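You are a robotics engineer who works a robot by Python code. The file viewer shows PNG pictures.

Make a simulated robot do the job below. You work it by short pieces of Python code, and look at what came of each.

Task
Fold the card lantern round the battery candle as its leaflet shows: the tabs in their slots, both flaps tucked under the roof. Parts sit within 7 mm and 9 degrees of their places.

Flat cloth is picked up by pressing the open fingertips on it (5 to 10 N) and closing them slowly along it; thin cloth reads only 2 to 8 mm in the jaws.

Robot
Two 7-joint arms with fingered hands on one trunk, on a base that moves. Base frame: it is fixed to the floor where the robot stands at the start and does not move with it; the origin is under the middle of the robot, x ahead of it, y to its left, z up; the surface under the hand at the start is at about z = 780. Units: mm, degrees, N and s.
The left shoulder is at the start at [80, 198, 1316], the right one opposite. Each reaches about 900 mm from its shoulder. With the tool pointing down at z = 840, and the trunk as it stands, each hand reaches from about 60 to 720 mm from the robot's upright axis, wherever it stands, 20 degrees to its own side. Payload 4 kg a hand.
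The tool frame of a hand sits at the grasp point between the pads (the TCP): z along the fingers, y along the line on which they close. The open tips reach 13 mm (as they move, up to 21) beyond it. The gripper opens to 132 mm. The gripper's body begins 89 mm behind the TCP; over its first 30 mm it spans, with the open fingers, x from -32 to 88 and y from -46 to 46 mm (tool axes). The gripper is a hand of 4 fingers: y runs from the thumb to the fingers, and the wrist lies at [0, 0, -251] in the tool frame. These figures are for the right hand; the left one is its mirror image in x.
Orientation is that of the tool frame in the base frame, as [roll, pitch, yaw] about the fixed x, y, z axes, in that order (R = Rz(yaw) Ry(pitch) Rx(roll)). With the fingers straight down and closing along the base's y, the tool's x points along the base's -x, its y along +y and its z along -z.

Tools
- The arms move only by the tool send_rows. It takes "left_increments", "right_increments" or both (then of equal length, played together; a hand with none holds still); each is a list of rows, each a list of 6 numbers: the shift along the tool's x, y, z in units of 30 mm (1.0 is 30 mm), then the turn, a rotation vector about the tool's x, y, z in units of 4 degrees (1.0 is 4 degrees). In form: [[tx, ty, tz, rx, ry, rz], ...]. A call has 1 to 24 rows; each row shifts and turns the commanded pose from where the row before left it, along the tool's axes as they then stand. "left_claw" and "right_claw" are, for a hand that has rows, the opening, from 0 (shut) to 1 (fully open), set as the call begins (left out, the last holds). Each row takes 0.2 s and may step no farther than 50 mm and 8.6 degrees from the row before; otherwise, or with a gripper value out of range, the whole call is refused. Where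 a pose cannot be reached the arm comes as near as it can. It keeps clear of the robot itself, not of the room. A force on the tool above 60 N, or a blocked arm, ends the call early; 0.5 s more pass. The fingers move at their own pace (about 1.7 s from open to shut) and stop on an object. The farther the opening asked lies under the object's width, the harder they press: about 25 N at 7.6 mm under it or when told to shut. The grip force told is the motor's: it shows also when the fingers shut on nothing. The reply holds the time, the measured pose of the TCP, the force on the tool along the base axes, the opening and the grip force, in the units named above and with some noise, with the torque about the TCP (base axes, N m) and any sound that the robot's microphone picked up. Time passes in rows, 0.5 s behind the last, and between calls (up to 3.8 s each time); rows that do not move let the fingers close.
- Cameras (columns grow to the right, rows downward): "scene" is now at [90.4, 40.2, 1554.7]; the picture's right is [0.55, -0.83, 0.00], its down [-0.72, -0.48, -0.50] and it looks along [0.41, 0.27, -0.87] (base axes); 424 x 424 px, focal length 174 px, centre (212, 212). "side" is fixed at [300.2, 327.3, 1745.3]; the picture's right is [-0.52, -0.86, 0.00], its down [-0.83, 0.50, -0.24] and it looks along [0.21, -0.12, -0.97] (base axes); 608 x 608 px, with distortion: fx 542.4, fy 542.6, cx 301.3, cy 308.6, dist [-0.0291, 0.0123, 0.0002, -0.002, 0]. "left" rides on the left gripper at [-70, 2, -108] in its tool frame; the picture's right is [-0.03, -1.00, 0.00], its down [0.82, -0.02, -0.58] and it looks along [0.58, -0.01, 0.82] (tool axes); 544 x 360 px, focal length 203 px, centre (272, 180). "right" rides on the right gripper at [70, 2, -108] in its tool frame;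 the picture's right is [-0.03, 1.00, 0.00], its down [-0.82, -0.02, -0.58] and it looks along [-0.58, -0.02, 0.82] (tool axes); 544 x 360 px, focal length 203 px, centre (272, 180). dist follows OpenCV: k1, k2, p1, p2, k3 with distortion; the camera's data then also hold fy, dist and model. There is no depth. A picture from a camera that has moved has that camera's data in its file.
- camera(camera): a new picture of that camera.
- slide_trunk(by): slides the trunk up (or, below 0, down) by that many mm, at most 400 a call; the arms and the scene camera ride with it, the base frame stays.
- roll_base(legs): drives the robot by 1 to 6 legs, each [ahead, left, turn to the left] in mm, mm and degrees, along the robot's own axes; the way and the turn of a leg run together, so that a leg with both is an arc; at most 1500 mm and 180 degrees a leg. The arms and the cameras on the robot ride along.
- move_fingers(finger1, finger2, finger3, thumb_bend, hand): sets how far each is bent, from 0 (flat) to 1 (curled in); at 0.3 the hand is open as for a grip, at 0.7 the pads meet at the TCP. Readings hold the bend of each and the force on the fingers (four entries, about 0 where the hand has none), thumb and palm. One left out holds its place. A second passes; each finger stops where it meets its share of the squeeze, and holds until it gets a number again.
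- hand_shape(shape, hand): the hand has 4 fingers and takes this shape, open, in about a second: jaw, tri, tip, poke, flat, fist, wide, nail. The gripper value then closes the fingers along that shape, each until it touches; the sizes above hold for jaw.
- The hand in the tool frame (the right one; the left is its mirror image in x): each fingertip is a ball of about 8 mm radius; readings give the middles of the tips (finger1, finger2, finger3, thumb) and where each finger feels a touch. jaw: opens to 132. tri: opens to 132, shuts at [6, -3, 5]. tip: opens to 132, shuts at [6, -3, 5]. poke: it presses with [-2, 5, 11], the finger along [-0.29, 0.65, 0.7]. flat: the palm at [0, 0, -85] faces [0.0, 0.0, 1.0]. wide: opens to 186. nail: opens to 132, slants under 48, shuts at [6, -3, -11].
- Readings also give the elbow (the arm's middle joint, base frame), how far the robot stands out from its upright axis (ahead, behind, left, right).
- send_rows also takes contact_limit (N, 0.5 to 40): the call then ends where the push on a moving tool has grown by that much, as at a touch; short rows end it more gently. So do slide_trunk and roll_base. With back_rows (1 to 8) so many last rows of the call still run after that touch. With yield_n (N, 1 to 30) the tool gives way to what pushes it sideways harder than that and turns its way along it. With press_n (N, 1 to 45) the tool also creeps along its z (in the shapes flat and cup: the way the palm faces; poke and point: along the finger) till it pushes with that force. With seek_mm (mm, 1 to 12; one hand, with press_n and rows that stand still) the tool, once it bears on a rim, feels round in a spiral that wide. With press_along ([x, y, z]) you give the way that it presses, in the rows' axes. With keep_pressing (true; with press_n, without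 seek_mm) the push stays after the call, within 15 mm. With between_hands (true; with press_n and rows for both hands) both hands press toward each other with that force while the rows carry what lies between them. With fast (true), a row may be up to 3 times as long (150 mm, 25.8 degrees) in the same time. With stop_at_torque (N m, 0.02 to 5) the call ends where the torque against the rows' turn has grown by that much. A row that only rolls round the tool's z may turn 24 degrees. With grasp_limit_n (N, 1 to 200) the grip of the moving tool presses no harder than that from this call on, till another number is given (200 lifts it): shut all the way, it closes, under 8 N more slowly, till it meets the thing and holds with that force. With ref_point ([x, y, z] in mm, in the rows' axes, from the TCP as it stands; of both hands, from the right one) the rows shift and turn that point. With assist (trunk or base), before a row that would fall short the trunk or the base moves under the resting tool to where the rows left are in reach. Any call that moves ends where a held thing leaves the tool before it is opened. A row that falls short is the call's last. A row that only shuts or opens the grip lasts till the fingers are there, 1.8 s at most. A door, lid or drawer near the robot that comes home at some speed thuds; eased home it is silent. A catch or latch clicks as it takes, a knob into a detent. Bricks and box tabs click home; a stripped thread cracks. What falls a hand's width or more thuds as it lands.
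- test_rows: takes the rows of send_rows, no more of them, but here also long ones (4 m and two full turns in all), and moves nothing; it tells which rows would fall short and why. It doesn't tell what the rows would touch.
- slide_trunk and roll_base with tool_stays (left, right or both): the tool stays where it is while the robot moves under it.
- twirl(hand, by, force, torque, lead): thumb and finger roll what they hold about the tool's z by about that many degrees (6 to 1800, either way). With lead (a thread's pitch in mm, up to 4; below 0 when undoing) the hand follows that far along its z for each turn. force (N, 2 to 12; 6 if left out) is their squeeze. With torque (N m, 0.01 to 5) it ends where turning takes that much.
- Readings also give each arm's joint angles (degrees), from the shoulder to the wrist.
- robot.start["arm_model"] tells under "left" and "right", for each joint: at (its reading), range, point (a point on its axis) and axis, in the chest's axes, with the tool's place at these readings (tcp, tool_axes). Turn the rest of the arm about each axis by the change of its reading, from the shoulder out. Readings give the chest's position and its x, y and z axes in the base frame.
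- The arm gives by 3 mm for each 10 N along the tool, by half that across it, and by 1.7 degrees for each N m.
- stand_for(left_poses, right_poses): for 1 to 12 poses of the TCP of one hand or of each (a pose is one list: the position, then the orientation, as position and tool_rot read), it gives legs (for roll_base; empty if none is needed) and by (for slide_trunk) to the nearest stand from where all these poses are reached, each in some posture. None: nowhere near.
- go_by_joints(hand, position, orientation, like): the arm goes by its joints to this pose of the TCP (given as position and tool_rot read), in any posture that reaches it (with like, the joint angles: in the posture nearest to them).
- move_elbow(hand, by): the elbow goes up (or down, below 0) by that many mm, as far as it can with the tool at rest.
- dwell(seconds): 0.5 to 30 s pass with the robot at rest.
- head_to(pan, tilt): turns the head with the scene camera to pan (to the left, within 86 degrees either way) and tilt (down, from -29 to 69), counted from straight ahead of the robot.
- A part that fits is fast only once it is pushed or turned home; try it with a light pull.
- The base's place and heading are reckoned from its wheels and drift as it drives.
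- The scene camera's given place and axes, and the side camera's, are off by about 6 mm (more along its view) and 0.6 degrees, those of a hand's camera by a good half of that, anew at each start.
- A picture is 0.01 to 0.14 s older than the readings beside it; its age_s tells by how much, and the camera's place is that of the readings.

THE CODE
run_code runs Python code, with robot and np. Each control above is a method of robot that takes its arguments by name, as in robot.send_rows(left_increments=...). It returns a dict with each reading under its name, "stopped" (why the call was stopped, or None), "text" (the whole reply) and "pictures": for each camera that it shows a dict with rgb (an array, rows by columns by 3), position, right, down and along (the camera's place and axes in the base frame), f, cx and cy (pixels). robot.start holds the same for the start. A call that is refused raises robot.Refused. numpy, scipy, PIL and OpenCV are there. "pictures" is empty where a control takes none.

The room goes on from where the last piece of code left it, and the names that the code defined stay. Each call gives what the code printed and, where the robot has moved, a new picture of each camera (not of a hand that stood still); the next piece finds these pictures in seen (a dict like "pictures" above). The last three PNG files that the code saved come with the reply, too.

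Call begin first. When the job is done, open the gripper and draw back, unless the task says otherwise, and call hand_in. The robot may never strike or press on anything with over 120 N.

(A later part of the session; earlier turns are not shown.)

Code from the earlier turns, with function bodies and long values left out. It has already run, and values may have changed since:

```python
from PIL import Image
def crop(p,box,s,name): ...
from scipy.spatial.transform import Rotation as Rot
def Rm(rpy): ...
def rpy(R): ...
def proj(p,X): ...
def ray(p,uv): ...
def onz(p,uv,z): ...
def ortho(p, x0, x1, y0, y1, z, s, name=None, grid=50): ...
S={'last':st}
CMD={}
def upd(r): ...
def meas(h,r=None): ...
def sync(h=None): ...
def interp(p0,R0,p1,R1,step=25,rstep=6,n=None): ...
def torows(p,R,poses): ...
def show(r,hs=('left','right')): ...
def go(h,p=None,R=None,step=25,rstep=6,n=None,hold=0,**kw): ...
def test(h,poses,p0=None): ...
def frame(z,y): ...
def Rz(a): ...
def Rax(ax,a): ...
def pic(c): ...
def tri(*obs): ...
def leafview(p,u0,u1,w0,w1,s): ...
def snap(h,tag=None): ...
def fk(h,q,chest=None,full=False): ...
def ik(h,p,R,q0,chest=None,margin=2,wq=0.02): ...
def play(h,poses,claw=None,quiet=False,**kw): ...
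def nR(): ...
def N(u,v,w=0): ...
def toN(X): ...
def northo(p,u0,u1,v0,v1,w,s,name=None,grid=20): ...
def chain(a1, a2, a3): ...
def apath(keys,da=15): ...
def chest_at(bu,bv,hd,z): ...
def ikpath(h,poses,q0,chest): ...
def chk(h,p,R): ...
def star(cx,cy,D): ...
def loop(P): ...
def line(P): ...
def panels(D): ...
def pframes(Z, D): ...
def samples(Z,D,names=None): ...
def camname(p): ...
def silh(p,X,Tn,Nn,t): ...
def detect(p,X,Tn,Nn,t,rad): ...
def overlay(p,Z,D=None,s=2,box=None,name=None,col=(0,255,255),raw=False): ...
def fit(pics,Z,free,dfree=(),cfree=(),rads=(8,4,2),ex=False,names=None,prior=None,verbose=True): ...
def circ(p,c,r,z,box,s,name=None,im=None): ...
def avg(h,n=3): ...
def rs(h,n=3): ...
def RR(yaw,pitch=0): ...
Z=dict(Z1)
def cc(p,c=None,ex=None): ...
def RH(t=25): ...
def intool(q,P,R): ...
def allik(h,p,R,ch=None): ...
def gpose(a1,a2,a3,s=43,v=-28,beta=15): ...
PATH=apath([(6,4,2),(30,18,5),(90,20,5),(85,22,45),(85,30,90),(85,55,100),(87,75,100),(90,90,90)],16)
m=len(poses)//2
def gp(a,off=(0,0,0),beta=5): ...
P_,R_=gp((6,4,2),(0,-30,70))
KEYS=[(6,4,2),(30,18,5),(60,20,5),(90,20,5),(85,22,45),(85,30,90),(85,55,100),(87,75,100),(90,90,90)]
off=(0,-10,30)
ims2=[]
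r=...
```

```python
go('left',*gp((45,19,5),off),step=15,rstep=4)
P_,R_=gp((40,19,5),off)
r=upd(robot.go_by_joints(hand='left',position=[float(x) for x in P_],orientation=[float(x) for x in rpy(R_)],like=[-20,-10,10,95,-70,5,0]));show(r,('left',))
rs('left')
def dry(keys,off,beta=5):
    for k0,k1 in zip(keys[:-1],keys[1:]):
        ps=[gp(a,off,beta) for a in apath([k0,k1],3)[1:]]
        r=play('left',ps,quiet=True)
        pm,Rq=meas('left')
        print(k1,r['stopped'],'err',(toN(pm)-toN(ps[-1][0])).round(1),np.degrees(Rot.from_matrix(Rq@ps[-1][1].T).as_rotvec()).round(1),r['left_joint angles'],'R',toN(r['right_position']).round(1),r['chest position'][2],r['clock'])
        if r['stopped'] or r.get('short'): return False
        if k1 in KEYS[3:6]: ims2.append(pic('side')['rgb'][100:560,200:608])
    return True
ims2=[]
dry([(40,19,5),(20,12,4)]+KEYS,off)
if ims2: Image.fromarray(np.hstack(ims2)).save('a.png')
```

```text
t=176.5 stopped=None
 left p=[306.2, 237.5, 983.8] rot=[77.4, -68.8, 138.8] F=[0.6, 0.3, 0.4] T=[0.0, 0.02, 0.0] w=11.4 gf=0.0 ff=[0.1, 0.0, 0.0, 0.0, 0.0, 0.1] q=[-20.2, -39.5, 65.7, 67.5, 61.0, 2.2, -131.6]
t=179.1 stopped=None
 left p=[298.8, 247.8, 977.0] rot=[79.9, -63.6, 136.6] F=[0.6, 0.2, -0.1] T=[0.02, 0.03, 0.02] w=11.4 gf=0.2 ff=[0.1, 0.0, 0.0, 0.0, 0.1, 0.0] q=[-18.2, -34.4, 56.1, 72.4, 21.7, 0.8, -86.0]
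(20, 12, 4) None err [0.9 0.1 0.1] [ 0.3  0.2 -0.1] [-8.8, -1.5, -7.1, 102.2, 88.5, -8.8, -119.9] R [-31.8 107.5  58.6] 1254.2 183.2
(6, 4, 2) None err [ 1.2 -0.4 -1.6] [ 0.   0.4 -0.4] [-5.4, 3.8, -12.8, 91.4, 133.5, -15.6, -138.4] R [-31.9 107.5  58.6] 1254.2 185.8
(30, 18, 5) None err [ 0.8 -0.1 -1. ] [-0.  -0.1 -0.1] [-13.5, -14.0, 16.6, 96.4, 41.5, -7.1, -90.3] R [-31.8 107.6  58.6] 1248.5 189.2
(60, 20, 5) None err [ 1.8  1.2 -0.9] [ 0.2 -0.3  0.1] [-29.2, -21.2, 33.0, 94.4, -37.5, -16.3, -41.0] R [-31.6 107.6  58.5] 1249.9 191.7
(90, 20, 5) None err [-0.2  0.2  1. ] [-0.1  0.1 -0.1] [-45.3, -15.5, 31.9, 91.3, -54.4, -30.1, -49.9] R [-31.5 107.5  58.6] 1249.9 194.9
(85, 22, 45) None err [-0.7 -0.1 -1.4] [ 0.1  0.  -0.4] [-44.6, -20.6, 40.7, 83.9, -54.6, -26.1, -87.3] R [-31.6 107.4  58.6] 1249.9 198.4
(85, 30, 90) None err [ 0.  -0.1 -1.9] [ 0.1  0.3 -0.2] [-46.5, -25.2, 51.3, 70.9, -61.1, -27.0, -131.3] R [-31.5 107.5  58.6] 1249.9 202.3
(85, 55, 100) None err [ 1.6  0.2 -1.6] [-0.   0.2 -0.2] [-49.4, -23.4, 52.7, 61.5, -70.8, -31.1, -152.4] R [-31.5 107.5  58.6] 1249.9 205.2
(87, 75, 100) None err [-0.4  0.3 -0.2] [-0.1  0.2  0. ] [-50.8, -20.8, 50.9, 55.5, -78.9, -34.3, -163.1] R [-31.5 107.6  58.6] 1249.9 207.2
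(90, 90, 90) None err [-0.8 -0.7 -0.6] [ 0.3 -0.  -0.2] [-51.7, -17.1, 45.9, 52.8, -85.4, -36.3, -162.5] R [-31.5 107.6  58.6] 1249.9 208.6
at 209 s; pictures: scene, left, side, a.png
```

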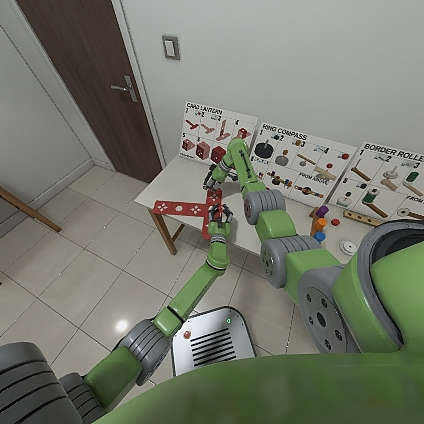

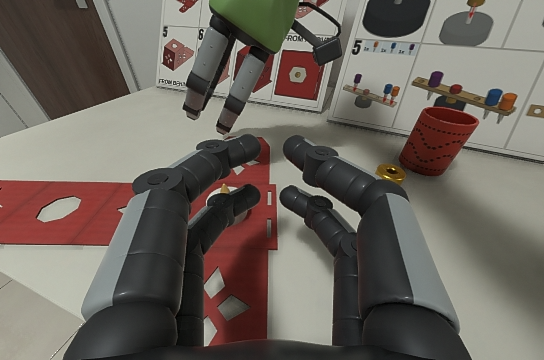

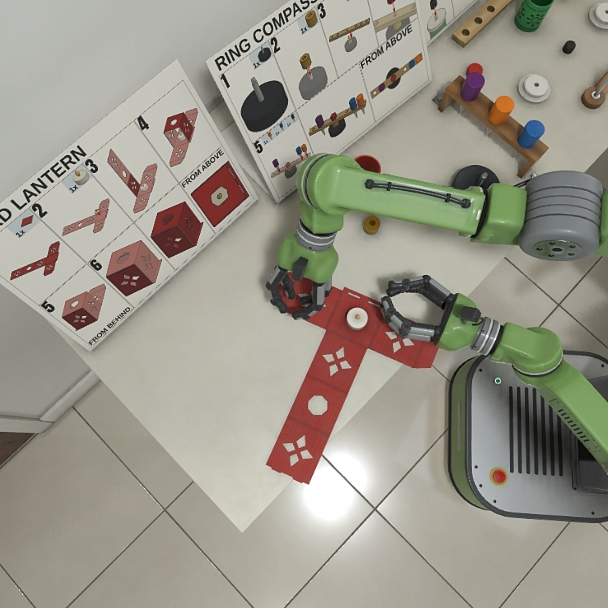

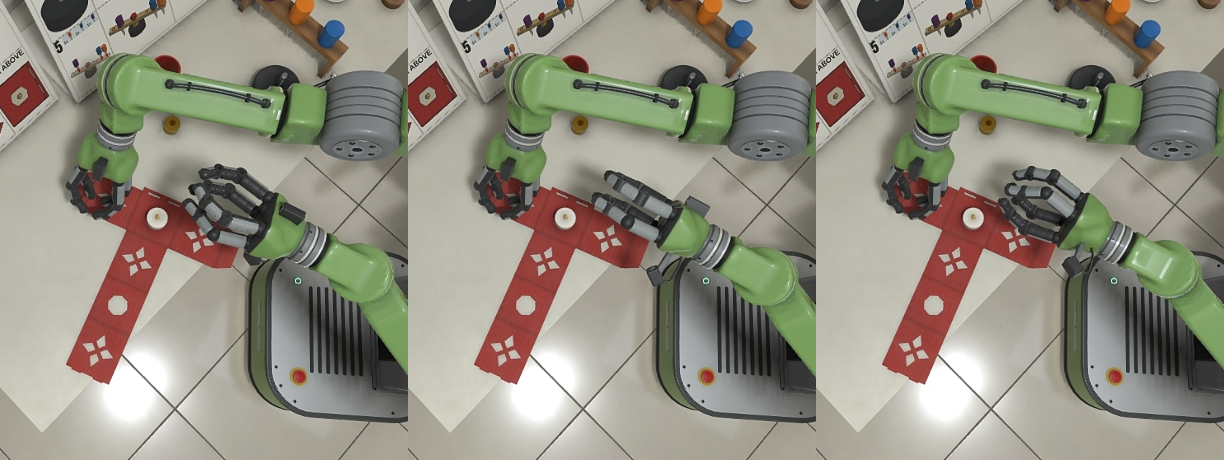

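```python
ims2=[]
dry([(90,90,90),(85,30,90),(90,20,5),(60,20,5),(30,18,5),(6,4,2)],off)
go('left',*gp((6,4,2),(-30,-50,40)),step=15)
r=upd(robot.slide_trunk(by=1220-S['last']['chest position'][2],tool_stays='both'));show(r)
rs('left');rs('right')
print(S['last']['chest position'],S['last']['right_elbow'])
```

```text
(85, 30, 90) None err [ 0.3 -2.4 -1.6] [ 0.2 -0.  -0.3] [-46.4, -25.8, 51.8, 70.6, -62.0, -26.6, -130.5] R [-31.6 107.4  58.7] 1249.9 213.3
(90, 20, 5) None err [ 0.8 -0.5 -1.5] [ 0.4  0.  -0.3] [-45.1, -16.3, 32.9, 90.6, -55.8, -28.9, -49.2] R [-31.5 107.5  58.6] 1249.9 220.1
(60, 20, 5) None err [-0.4  0.3 -0.5] [ 0.1  0.3 -0.2] [-28.7, -23.6, 37.0, 92.2, -35.2, -15.6, -43.7] R [-31.7 107.5  58.6] 1249.9 222.6
(30, 18, 5) None err [-1.4  0.  -0.2] [ 0.   0.1 -0.2] [-13.2, -14.6, 17.9, 96.2, 40.8, -7.9, -89.4] R [-31.8 107.5  58.6] 1246.7 225.3
(6, 4, 2) None err [-0.9  1.2 -0.1] [ 0.1  0.1 -0.2] [-5.3, 3.2, -12.2, 93.0, 128.3, -14.3, -133.7] R [-31.8 107.5  58.6] 1246.6 229.0
t=230.2 stopped=None
 left p=[202.9, 317.2, 853.4] rot=[89.1, -12.0, 130.1] F=[-0.4, 0.6, -0.2] T=[0.01, 0.0, 0.01] w=11.4 gf=0.0 ff=[0.0, 0.0, 0.0, 0.0, 0.0, 0.0] q=[2.5, -2.5, -11.0, 99.4, 110.9, -21.6, -112.5]
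t=231.4 stopped=None
 left p=[203.0, 317.6, 853.8] rot=[89.1, -12.1, 130.2] F=[1.1, 1.1, -0.1] T=[0.02, 0.0, -0.01] w=11.4 gf=0.0 ff=[0.0, 0.0, 0.0, 0.0, 0.0, 0.0] q=[2.5, -3.8, -9.6, 103.8, 97.5, -20.7, -98.9]
 right p=[499.6, 221.3, 840.2] rot=[-180.0, 29.7, -55.0] F=[-0.7, 0.6, 0.8] T=[-0.02, -0.01, 0.0] w=8.7 gf=0.1 ff=[0.0, 0.1, 0.0, 0.0, 0.0, 0.0] q=[7.4, 39.0, 31.2, 25.0, 62.8, -106.6, -132.3]
[-26.6, -268.5, 1223.3] [364.0, -110.4, 1069.6]
at 234 s; pictures: scene, left, side
```

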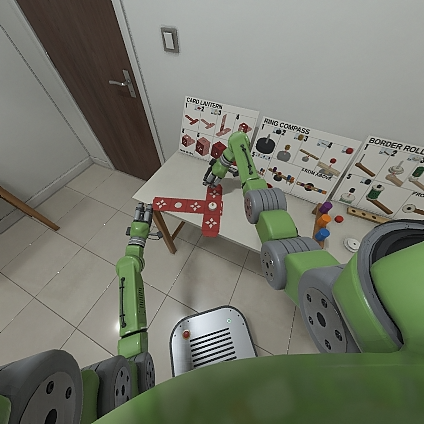

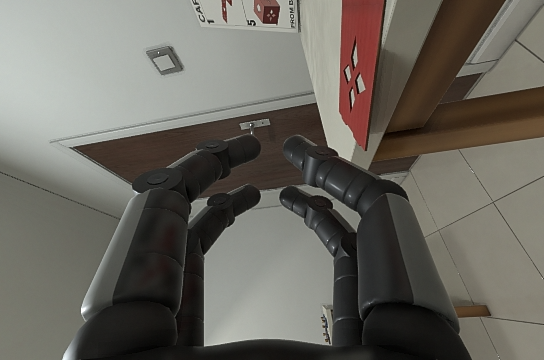

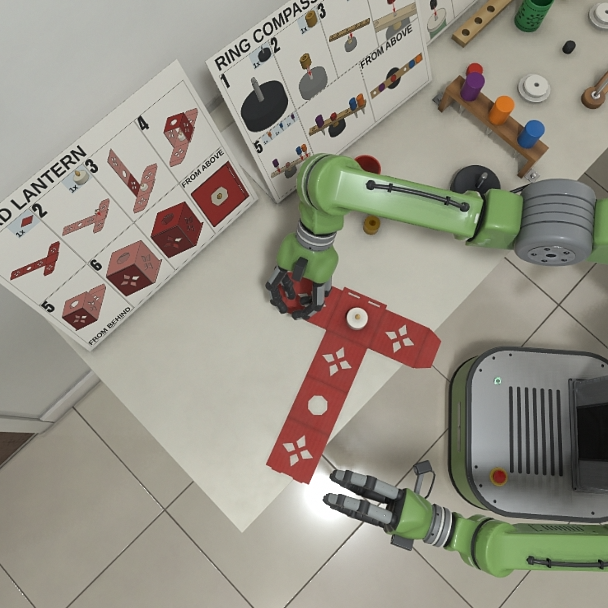

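```python
go('right',N(-33,106,30),RH(30),step=8)
print(toN(rs('right')[0]))
r=go('right',N(-33,106,17),RH(30),step=1.5,contact_limit=4)
print(toN(rs('right')[0]))
dn=[float(x) for x in CMD['right'][1].T@np.array([0,0,-1.])]
r=go('right',hold=8,press_n=10,press_along=dn,keep_pressing=True)
print(toN(rs('right')[0]),S['last']['right_mean force'],S['last']['right_fingertips'],S['last'].get('right_touch'))
```

```text
t=235.8 stopped=None
 right p=[496.4, 221.8, 812.0] rot=[-179.9, 29.9, -54.8] F=[0.4, 1.1, 0.2] T=[-0.01, 0.0, -0.01] w=8.7 gf=0.0 ff=[0.0, 0.0, 0.0, 0.1, 0.0, 0.0] q=[7.2, 39.5, 26.9, 25.2, 61.1, -102.1, -136.2]
[-34.11 104.93  30.3 ]
t=239.5 stopped=stopped in row 8 (right hand): the force on the tool changed by as much as was asked; the commanded pose now lies on the row's line, as far along as the tool got
 right p=[498.0, 222.8, 805.1] rot=[180.0, 29.9, -54.8] F=[0.1, 0.6, 0.6] T=[0.0, 0.02, 0.02] w=9.0 gf=0.0 ff=[0.5, 0.1, 0.1, 0.1, 0.0, 0.0] q=[7.4, 40.5, 25.2, 24.7, 60.6, -101.0, -137.4]
[-34.57 106.07  23.93]
t=243.0 stopped=None
 right p=[498.2, 222.4, 805.3] rot=[-179.7, 29.8, -54.8] F=[-0.7, -2.1, 10.2] T=[-0.22, 0.02, -0.05] w=8.4 gf=0.1 ff=[9.4, 0.0, 0.1, 0.0, 0.8, 0.1] q=[7.3, 41.3, 24.3, 24.4, 60.2, -100.4, -137.8]
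[-33.62 106.95  23.63] [-0.84, -1.49, 10.34] [[18.7, 12.4, 5.1], [-18.1, 11.8, 4.7], [-18.3, -11.8, 5.6], [19.1, -11.7, 5.3]] [[22.8, 11.7, 14.0], None, None, [24.3, -14.2, 14.1]]
at 245 s; pictures: scene, right, side
```

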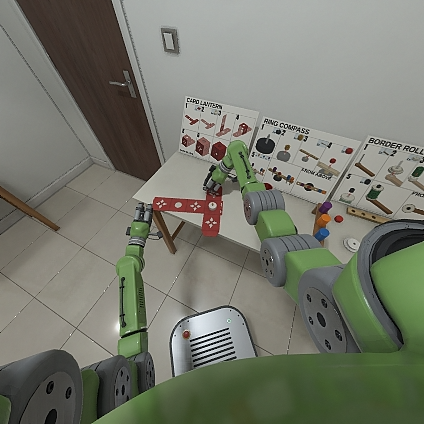

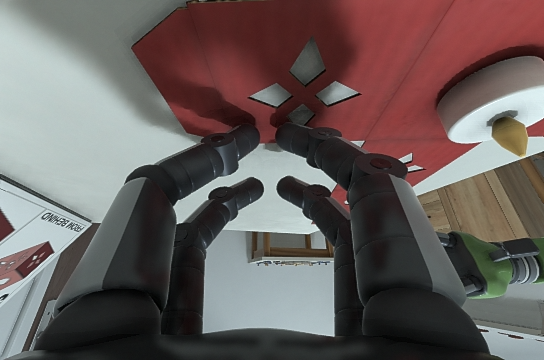

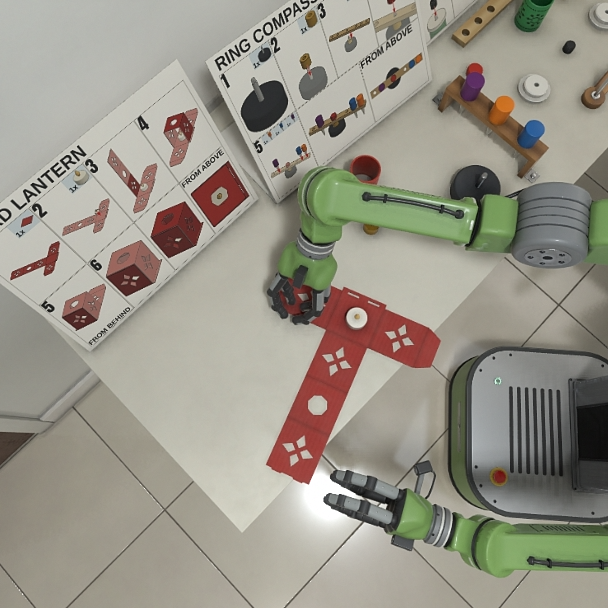

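```python
R0=gpose(0,0,0,beta=0)[1]
go('left',N(-307,-85,40),R0,claw=0.25,step=12)
go('left',N(-307,-75,0),R0,step=10)
print(toN(rs('left')[0]))
p=snap('left')
Z1,_,_,_=fit([p],Z,['x','y','z'],rads=(5,3))
r=go('left',N(-307,-37,0),R0,step=4,contact_limit=3)
print(toN(rs('left')[0]))
p=snap('left');overlay(p,Z,s=2.5,name='a.png');crop(pic('side'),(240,420,380,540),7,'b.png')
```

```text
t=245.8 stopped=None
 left p=[182.4, 334.2, 820.6] rot=[89.9, 0.0, 125.3] F=[-0.4, -1.1, 0.6] T=[-0.02, 0.05, -0.02] w=32.2 gf=0.0 ff=[0.0, 0.0, 0.0, 0.0, 0.0, 0.0] q=[10.9, 0.4, -11.2, 95.6, 108.1, -36.5, -90.8]
t=247.3 stopped=None
 left p=[191.0, 339.1, 780.8] rot=[89.9, 0.0, 125.3] F=[0.2, 0.3, -0.1] T=[0.0, -0.03, -0.01] w=32.2 gf=0.0 ff=[0.0, 0.1, 0.0, 0.1, 0.0, 0.0] q=[10.0, 4.8, -13.2, 85.8, 120.8, -37.7, -105.0]
[-306.01  -76.79   -0.6 ]
{'x': 430.23, 'y': 133.33, 'z': 781.6} n [0] med [None]
t=251.8 stopped=None
 left p=[221.7, 364.7, 782.1] rot=[89.9, -0.1, 124.9] F=[0.6, 0.0, 0.2] T=[0.0, 0.0, -0.01] w=32.2 gf=0.1 ff=[0.0, 0.0, 0.1, 0.1, 0.0, 0.1] q=[7.2, 11.2, -13.0, 78.3, 123.4, -35.6, -108.6]
[-309.63  -36.7     0.1 ]
at 254 s; pictures: scene, left, side, a.png, b.png
```

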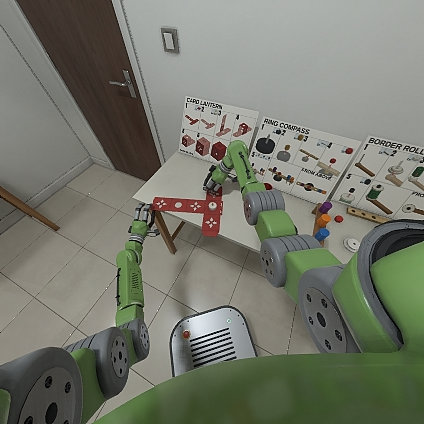

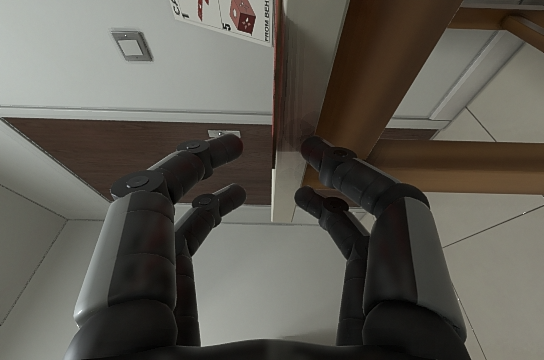

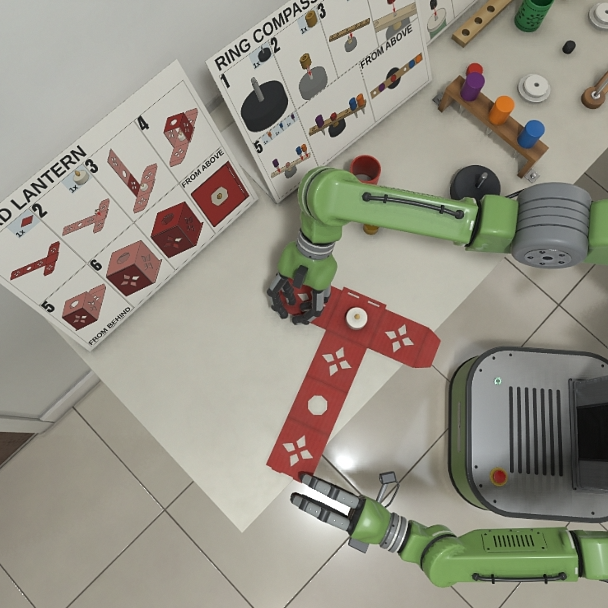

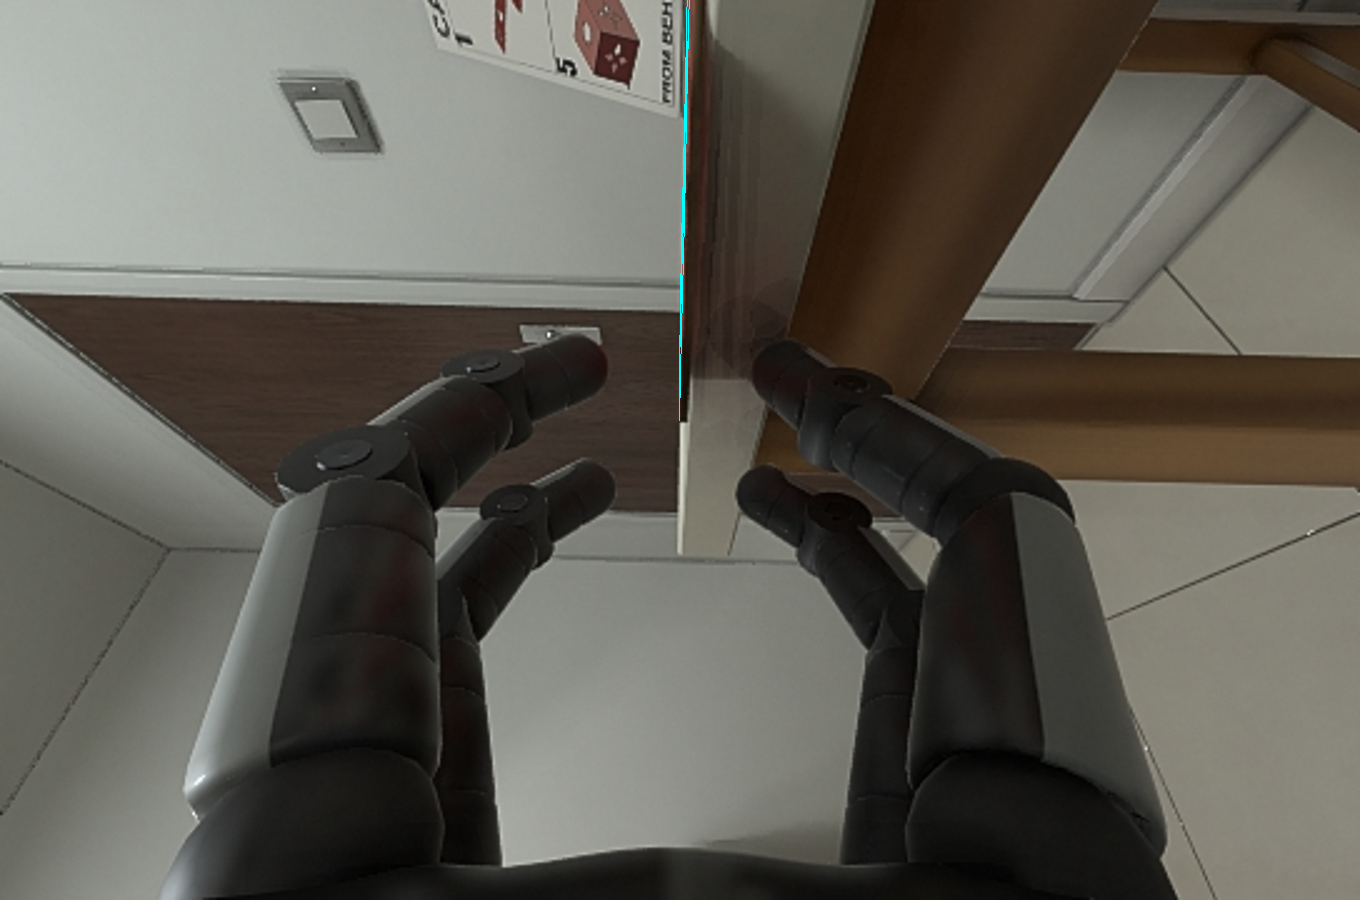

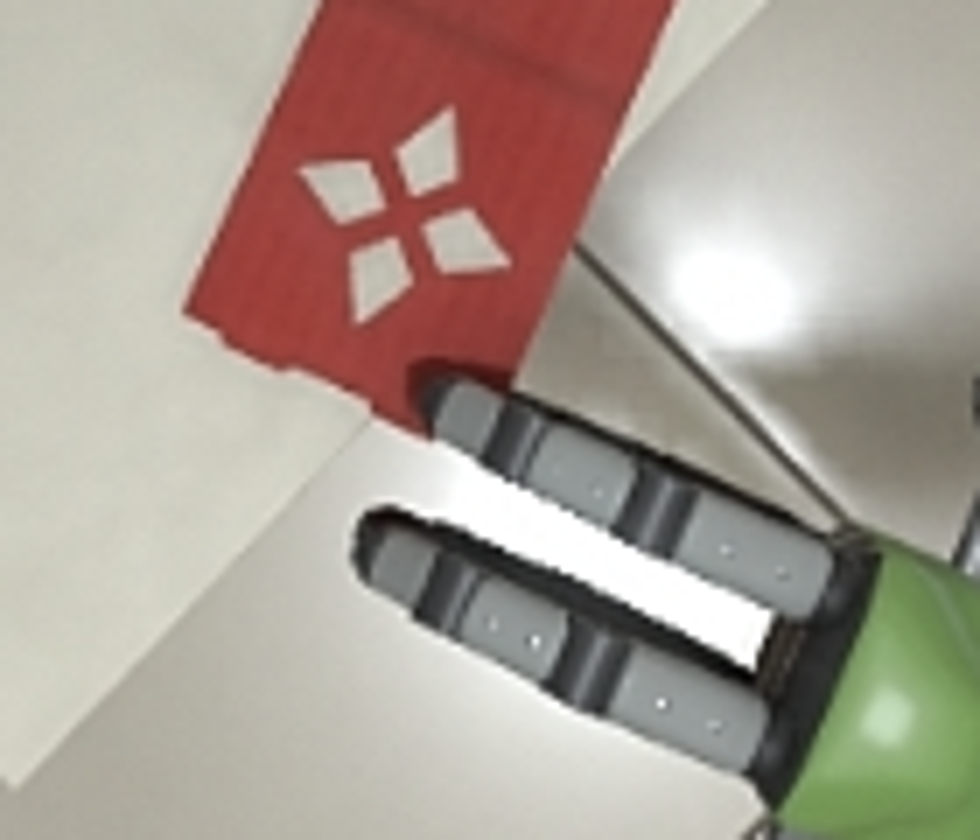

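```python
def gq(a,s,v,n=0,beta=0):
    p,R=gpose(*a,s=s,v=v,beta=beta); return p+R[:,1]*n,R
go('left',*gq((0,0,0),96,-37,14),step=3,contact_limit=4)
play('left',[gq((a,0,0),96,-37+min(max(a-5,0),5),15) for a in np.arange(1,12.1,1)],contact_limit=4)
print(toN(rs('left')[0]),S['last']['left_mean force'],S['last']['left_finger forces'],S['last']['right_mean force'])
p=snap('left');ps=pic('side');pr=pic('right');pr['hand']='right'
Z1,_,_,_=fit([ps,p,pr],dict(Z,a1=10,a2=2,a3=1),['x','y','yaw','a1','a2','a3'],rads=(8,4,2))
overlay(p,Z1,s=2.5,name='a.png');overlay(ps,Z1,s=4,box=(230,250,470,510),name='b.png')
```

```text
t=255.9 stopped=None
 left p=[224.6, 362.2, 795.0] rot=[90.0, 0.0, 125.4] F=[-0.4, -0.4, -0.3] T=[-0.01, -0.01, 0.02] w=32.2 gf=0.1 ff=[0.1, 0.0, 0.1, 0.0, 0.1, 0.0] q=[6.3, 9.4, -11.9, 81.9, 119.0, -32.8, -104.7]
t=258.9 stopped=None
 left p=[234.0, 357.2, 851.9] rot=[90.1, -12.0, 125.4] F=[-0.3, 0.2, -0.7] T=[0.02, 0.0, 0.03] w=32.3 gf=0.2 ff=[0.1, 0.0, 0.0, 0.0, 0.3, 0.0] q=[4.5, 4.9, -7.0, 92.6, 96.0, -28.3, -93.5]
[-295.93  -31.4    70.43] [0.1, -0.3, -0.33] [0.1, 0.0, 0.0, 0.0, 0.2, 0.0] [-0.94, -0.99, 9.86]
{'x': 430.98, 'y': 133.83, 'yaw': -54.61, 'a1': 10.18, 'a2': -0.64, 'a3': 5.75} n [364, 27, 106] med [0.18, 0.18, 1.01]
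at 261 s; pictures: scene, left, side, a.png, b.png
```

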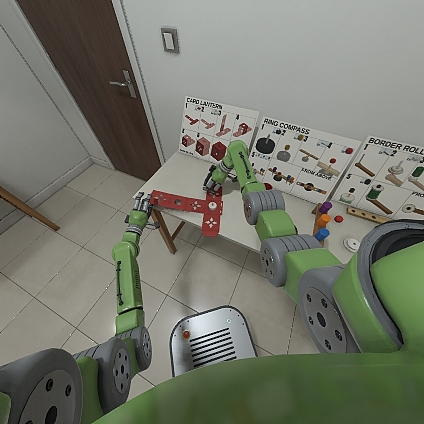

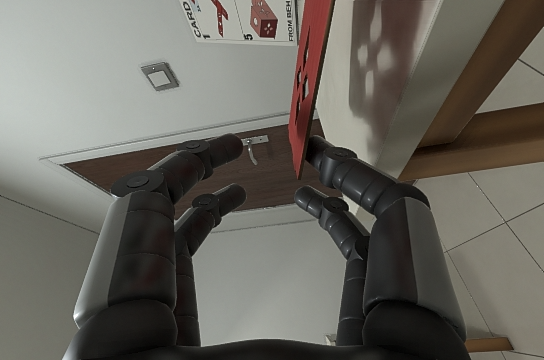

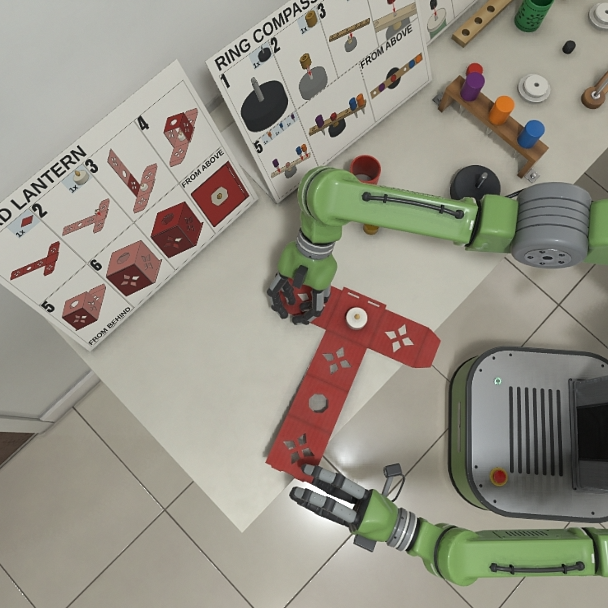

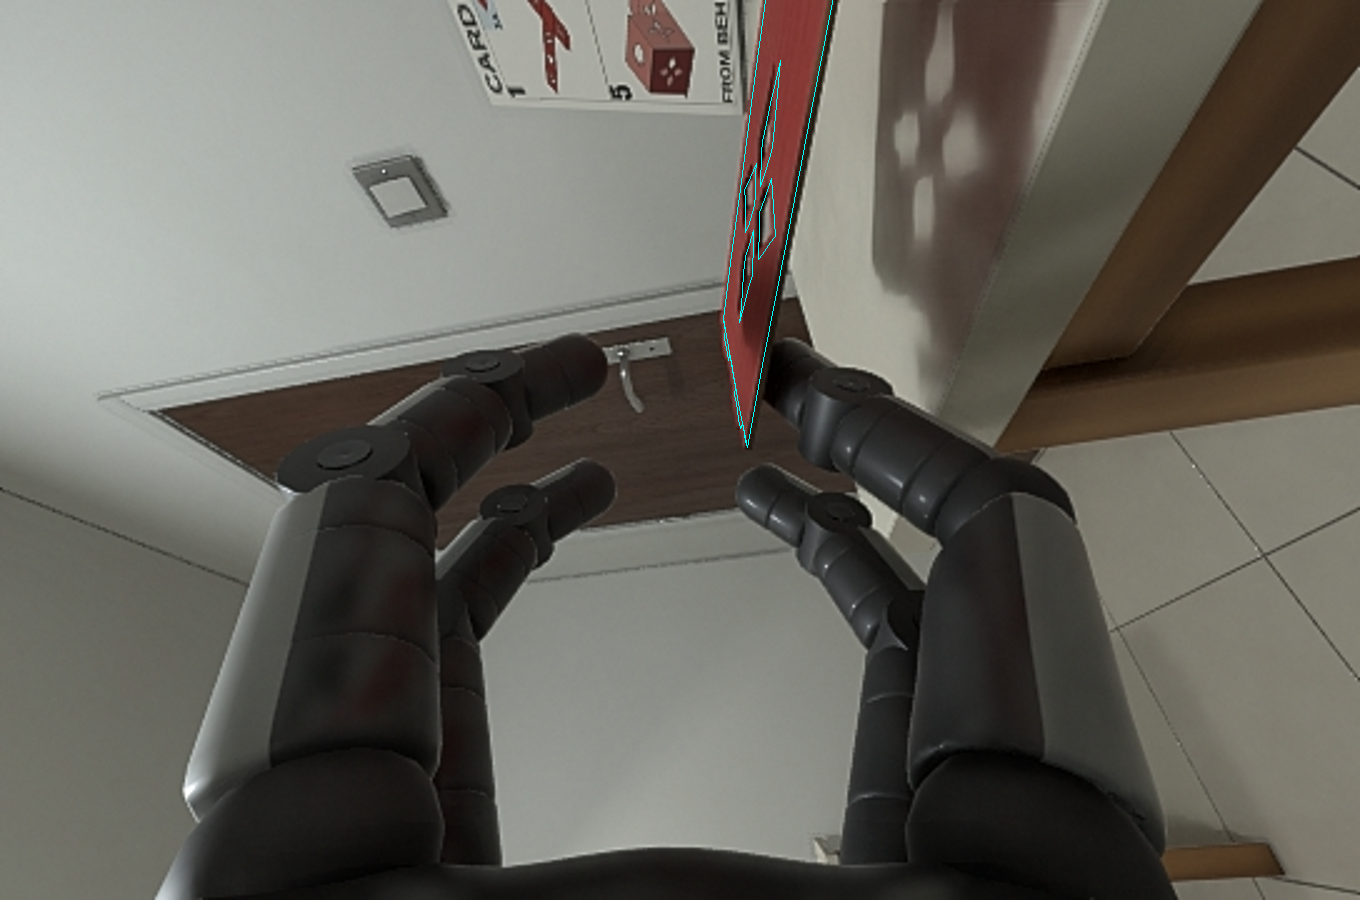

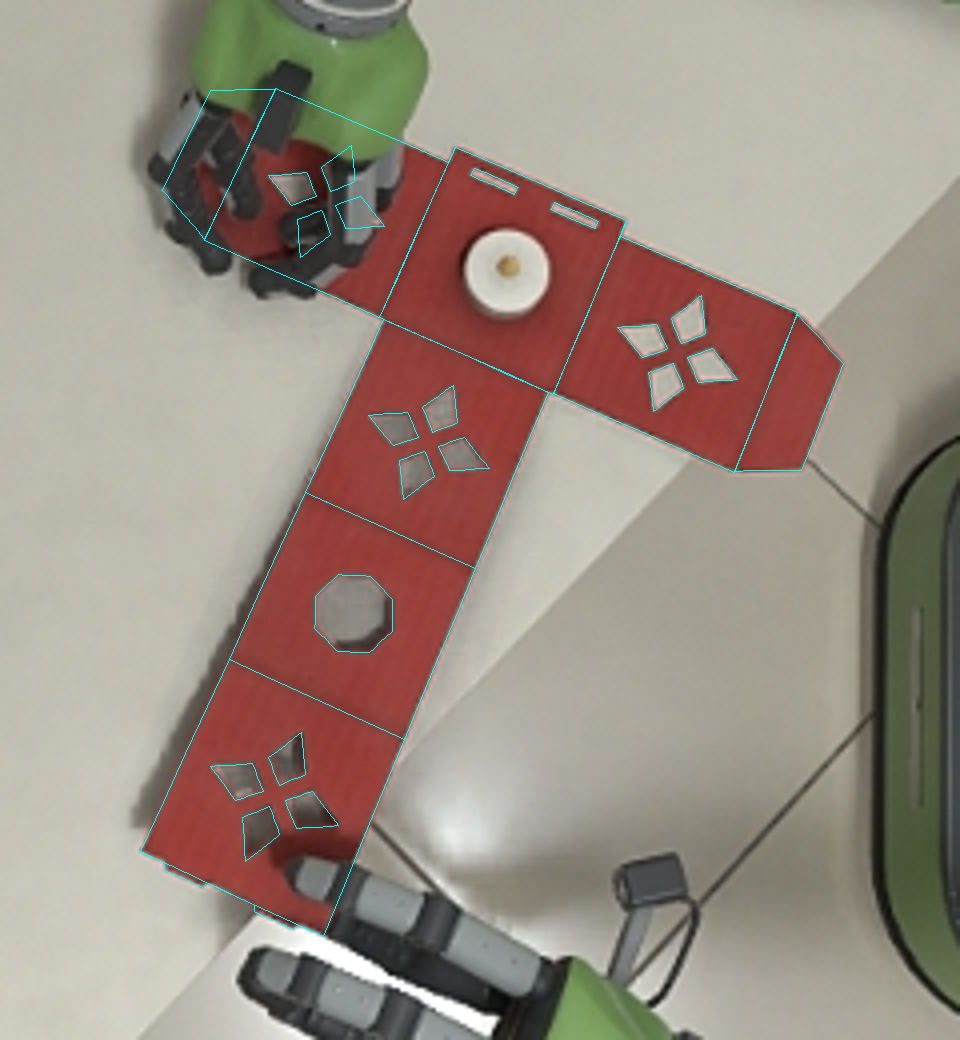

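```python
def gq(a,s,v,n=0,beta=0,tw=0):
    p,R=gpose(*a,s=s,v=v,beta=beta); return p+R[:,1]*n,Rax(nR()[:,1],tw)@R
go('left',*gq((12,0,0),94,-35,15,tw=-6),step=3,rstep=1.5)
play('left',[gq((12+4*k,0,0),94-52*k,-35,15,beta=5*k,tw=-6+6*k*k) for k in np.linspace(0,1,15)[1:]],contact_limit=4)
play('left',[gq((a,0,0),42,-35,15,beta=5) for a in np.arange(18,30.1,2)])
print(toN(rs('left')[0]),S['last']['left_mean force'],S['last']['left_finger forces'],S['last']['right_mean force'])
def look(Z0,free,hs=('left','right'),rads=(8,4,2),names=None,ex=True,cams=('side',)):
    P={}
    for c in cams: P[c]=pic(c)
    for h in hs: P[h]=pic(h);P[h]['hand']=h
    Z1,_,_,E=fit(list(P.values()),Z0,free,rads=rads,ex=ex,names=names)
    return Z1,P
Z1,P=look(dict(Z,a1=26,a2=4,a3=2),['x','y','yaw','a1','a2','a3'])
overlay(P['left'],Z1,s=2,name='a.png');overlay(P['side'],Z1,s=4,box=(230,250,470,510),name='b.png');overlay(P['right'],Z1,s=2,name='c.png')
```

```text
t=262.3 stopped=None
 left p=[231.7, 356.9, 849.6] rot=[90.2, -6.0, 125.1] F=[0.5, 0.5, 0.0] T=[0.02, 0.01, 0.03] w=32.3 gf=0.2 ff=[0.0, 0.0, 0.0, 0.1, 0.1, 0.0] q=[5.1, 4.5, -6.8, 92.5, 96.8, -29.4, -87.9]
t=265.6 stopped=None
 left p=[264.2, 309.7, 854.4] rot=[88.5, -15.9, 130.6] F=[-1.0, 0.7, 0.0] T=[0.01, 0.02, 0.0] w=32.7 gf=0.1 ff=[0.0, 0.0, 0.0, 0.0, 0.3, 0.0] q=[-7.6, 1.4, -8.9, 97.5, 103.3, -9.0, -114.7]
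t=267.5 stopped=None
 left p=[277.1, 291.2, 900.6] rot=[87.1, -29.5, 131.1] F=[-0.4, 0.8, 0.0] T=[0.0, -0.02, 0.05] w=33.6 gf=0.0 ff=[0.1, 0.1, 0.0, 0.0, 0.2, 0.0] q=[-11.4, -13.5, 18.9, 91.2, 47.9, -6.8, -73.7]
[-217.29  -33.97  119.3 ] [0.09, 0.24, -0.38] [0.0, 0.0, 0.0, 0.1, 0.3, 0.0] [-0.25, -0.77, 10.59]
{'x': 431.06, 'y': 133.33, 'yaw': -54.72, 'a1': 24.58, 'a2': 7.12, 'a3': 4.81} n [359, 47, 121] med [0.21, 0.32, 0.22]
at 269 s; pictures: scene, left, side, a.png, b.png, c.png
```

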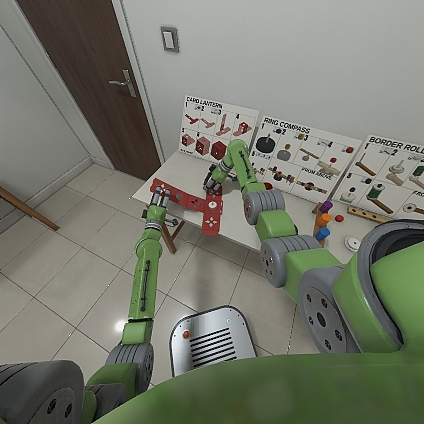

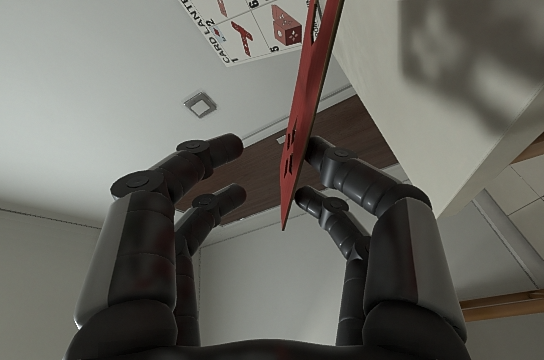

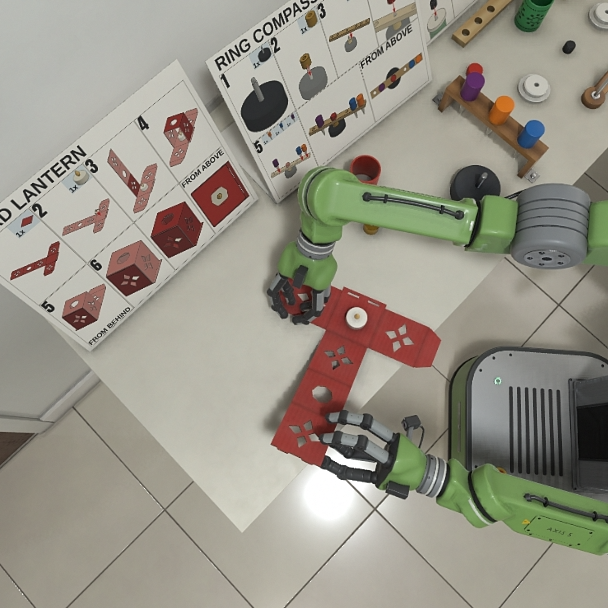

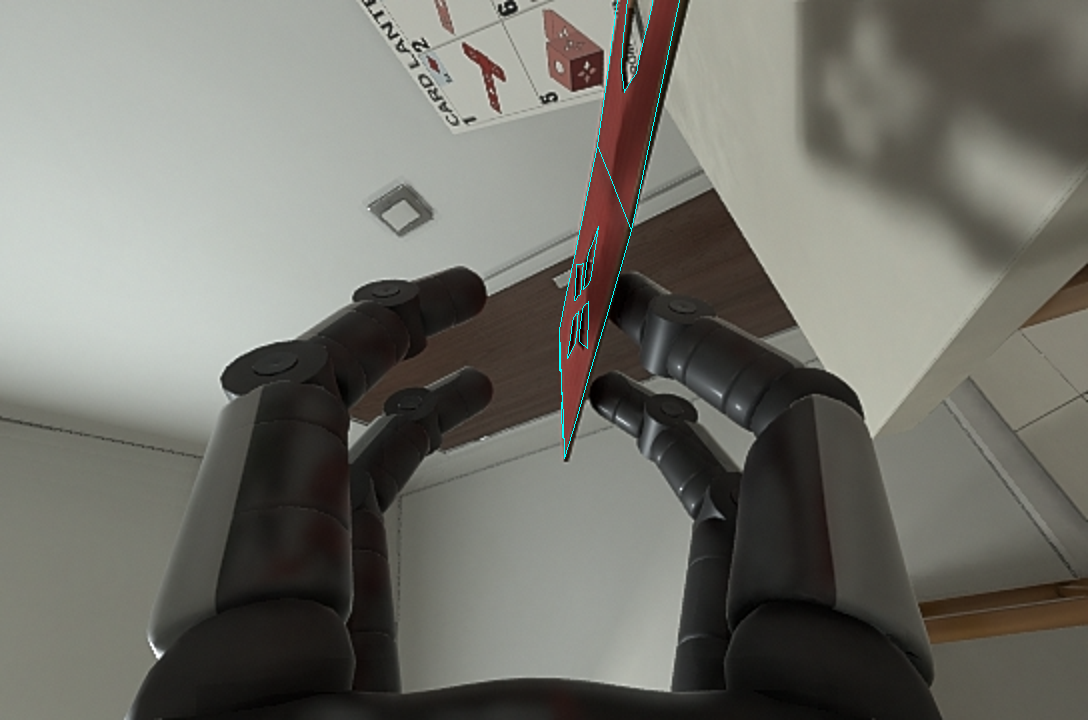

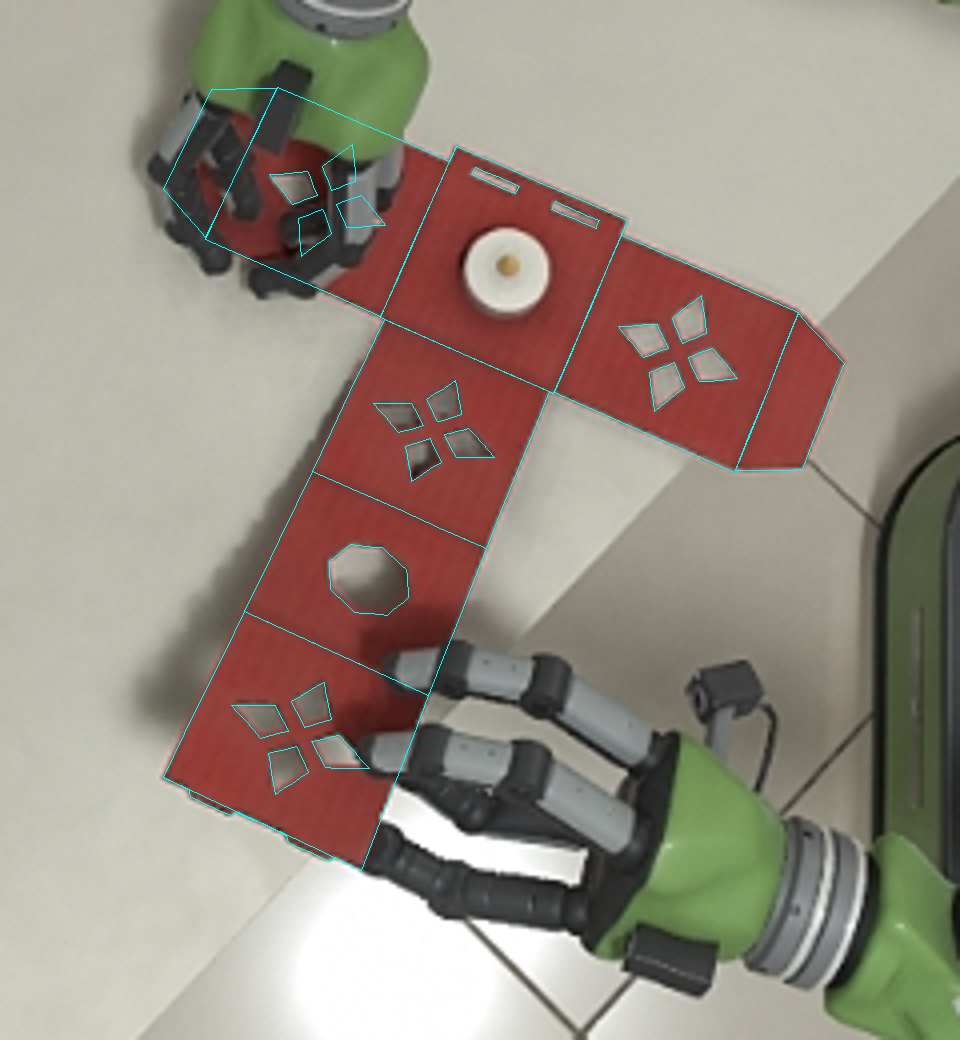

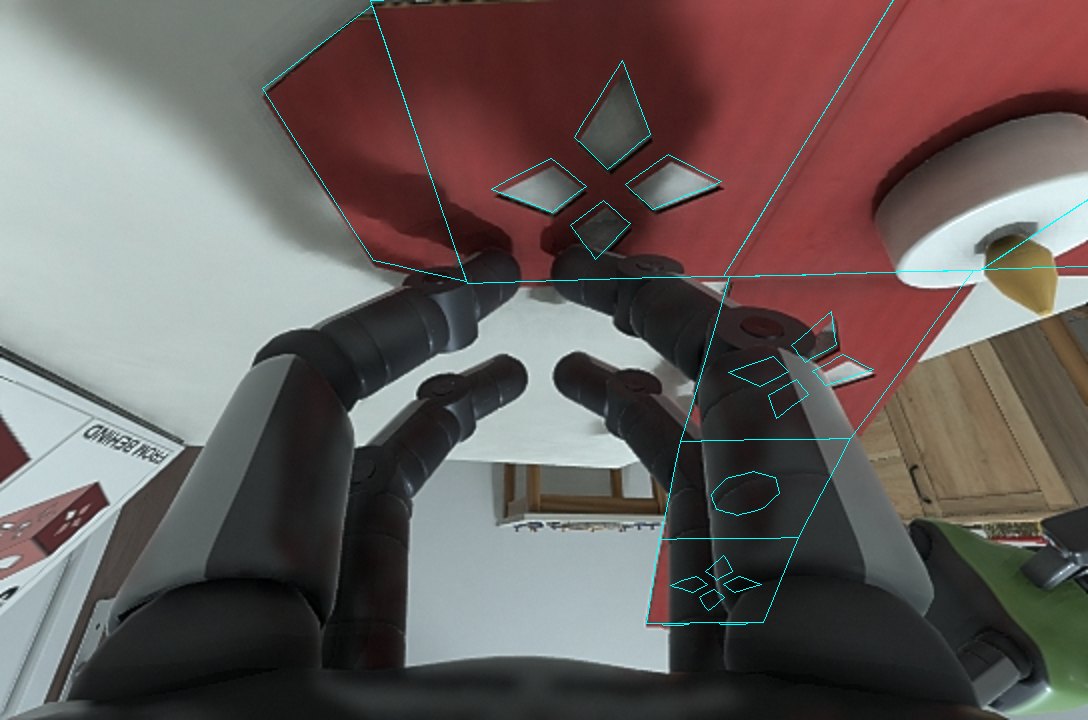

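```python
for a0,a1 in ((25,40),(40,55),(55,75)):
    r=play('left',[gq((a,7,2),42,-33,15,beta=5) for a in np.arange(a0+2.5,a1+.1,2.5)],quiet=True)
    print(a1,r['stopped'],r['left_joint angles'],r['left_finger forces'],r['right_force'],r['chest position'])
    if r['stopped'] or r.get('short') or r['left_joint angles'][5]>0: break
print(toN(rs('left')[0]),S['last']['left_mean force'],S['last']['left_finger forces'],S['last']['right_mean force'])
Z1,P=look(dict(Z1,a1=a1,a2=7,a3=2),['x','y','yaw','a1','a2','a3'])
overlay(P['left'],Z1,s=2,name='a.png');overlay(P['side'],Z1,s=4,box=(230,250,470,510),name='b.png');overlay(P['right'],Z1,s=2,name='c.png')
```

```text
40 None [-16.8, -28.8, 48.4, 75.8, 12.4, -2.1, -60.3] [0.0, 0.0, 0.0, 0.0, 0.2, 0.0] [0.2, -0.9, 9.7] [-28.6, -270.4, 1225.3]
55 None [-24.4, -45.8, 86.0, 44.5, 29.5, 13.5, -100.3] [0.0, 0.0, 0.1, 0.1, 0.2, 0.0] [0.7, 0.4, 10.3] [-27.6, -268.5, 1236.6]
[-134.96  -34.54  188.33] [-0.02, 0.26, -0.24] [0.1, 0.0, 0.1, 0.1, 0.1, 0.0] [-0.18, 0.1, 9.86]
{'x': 431.21, 'y': 132.76, 'yaw': -54.46, 'a1': 52.91, 'a2': 9.96, 'a3': 1.73} n [303, 32, 111] med [0.17, 1.19, 0.22]
at 274 s; pictures: scene, left, side, a.png, b.png, c.png
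```

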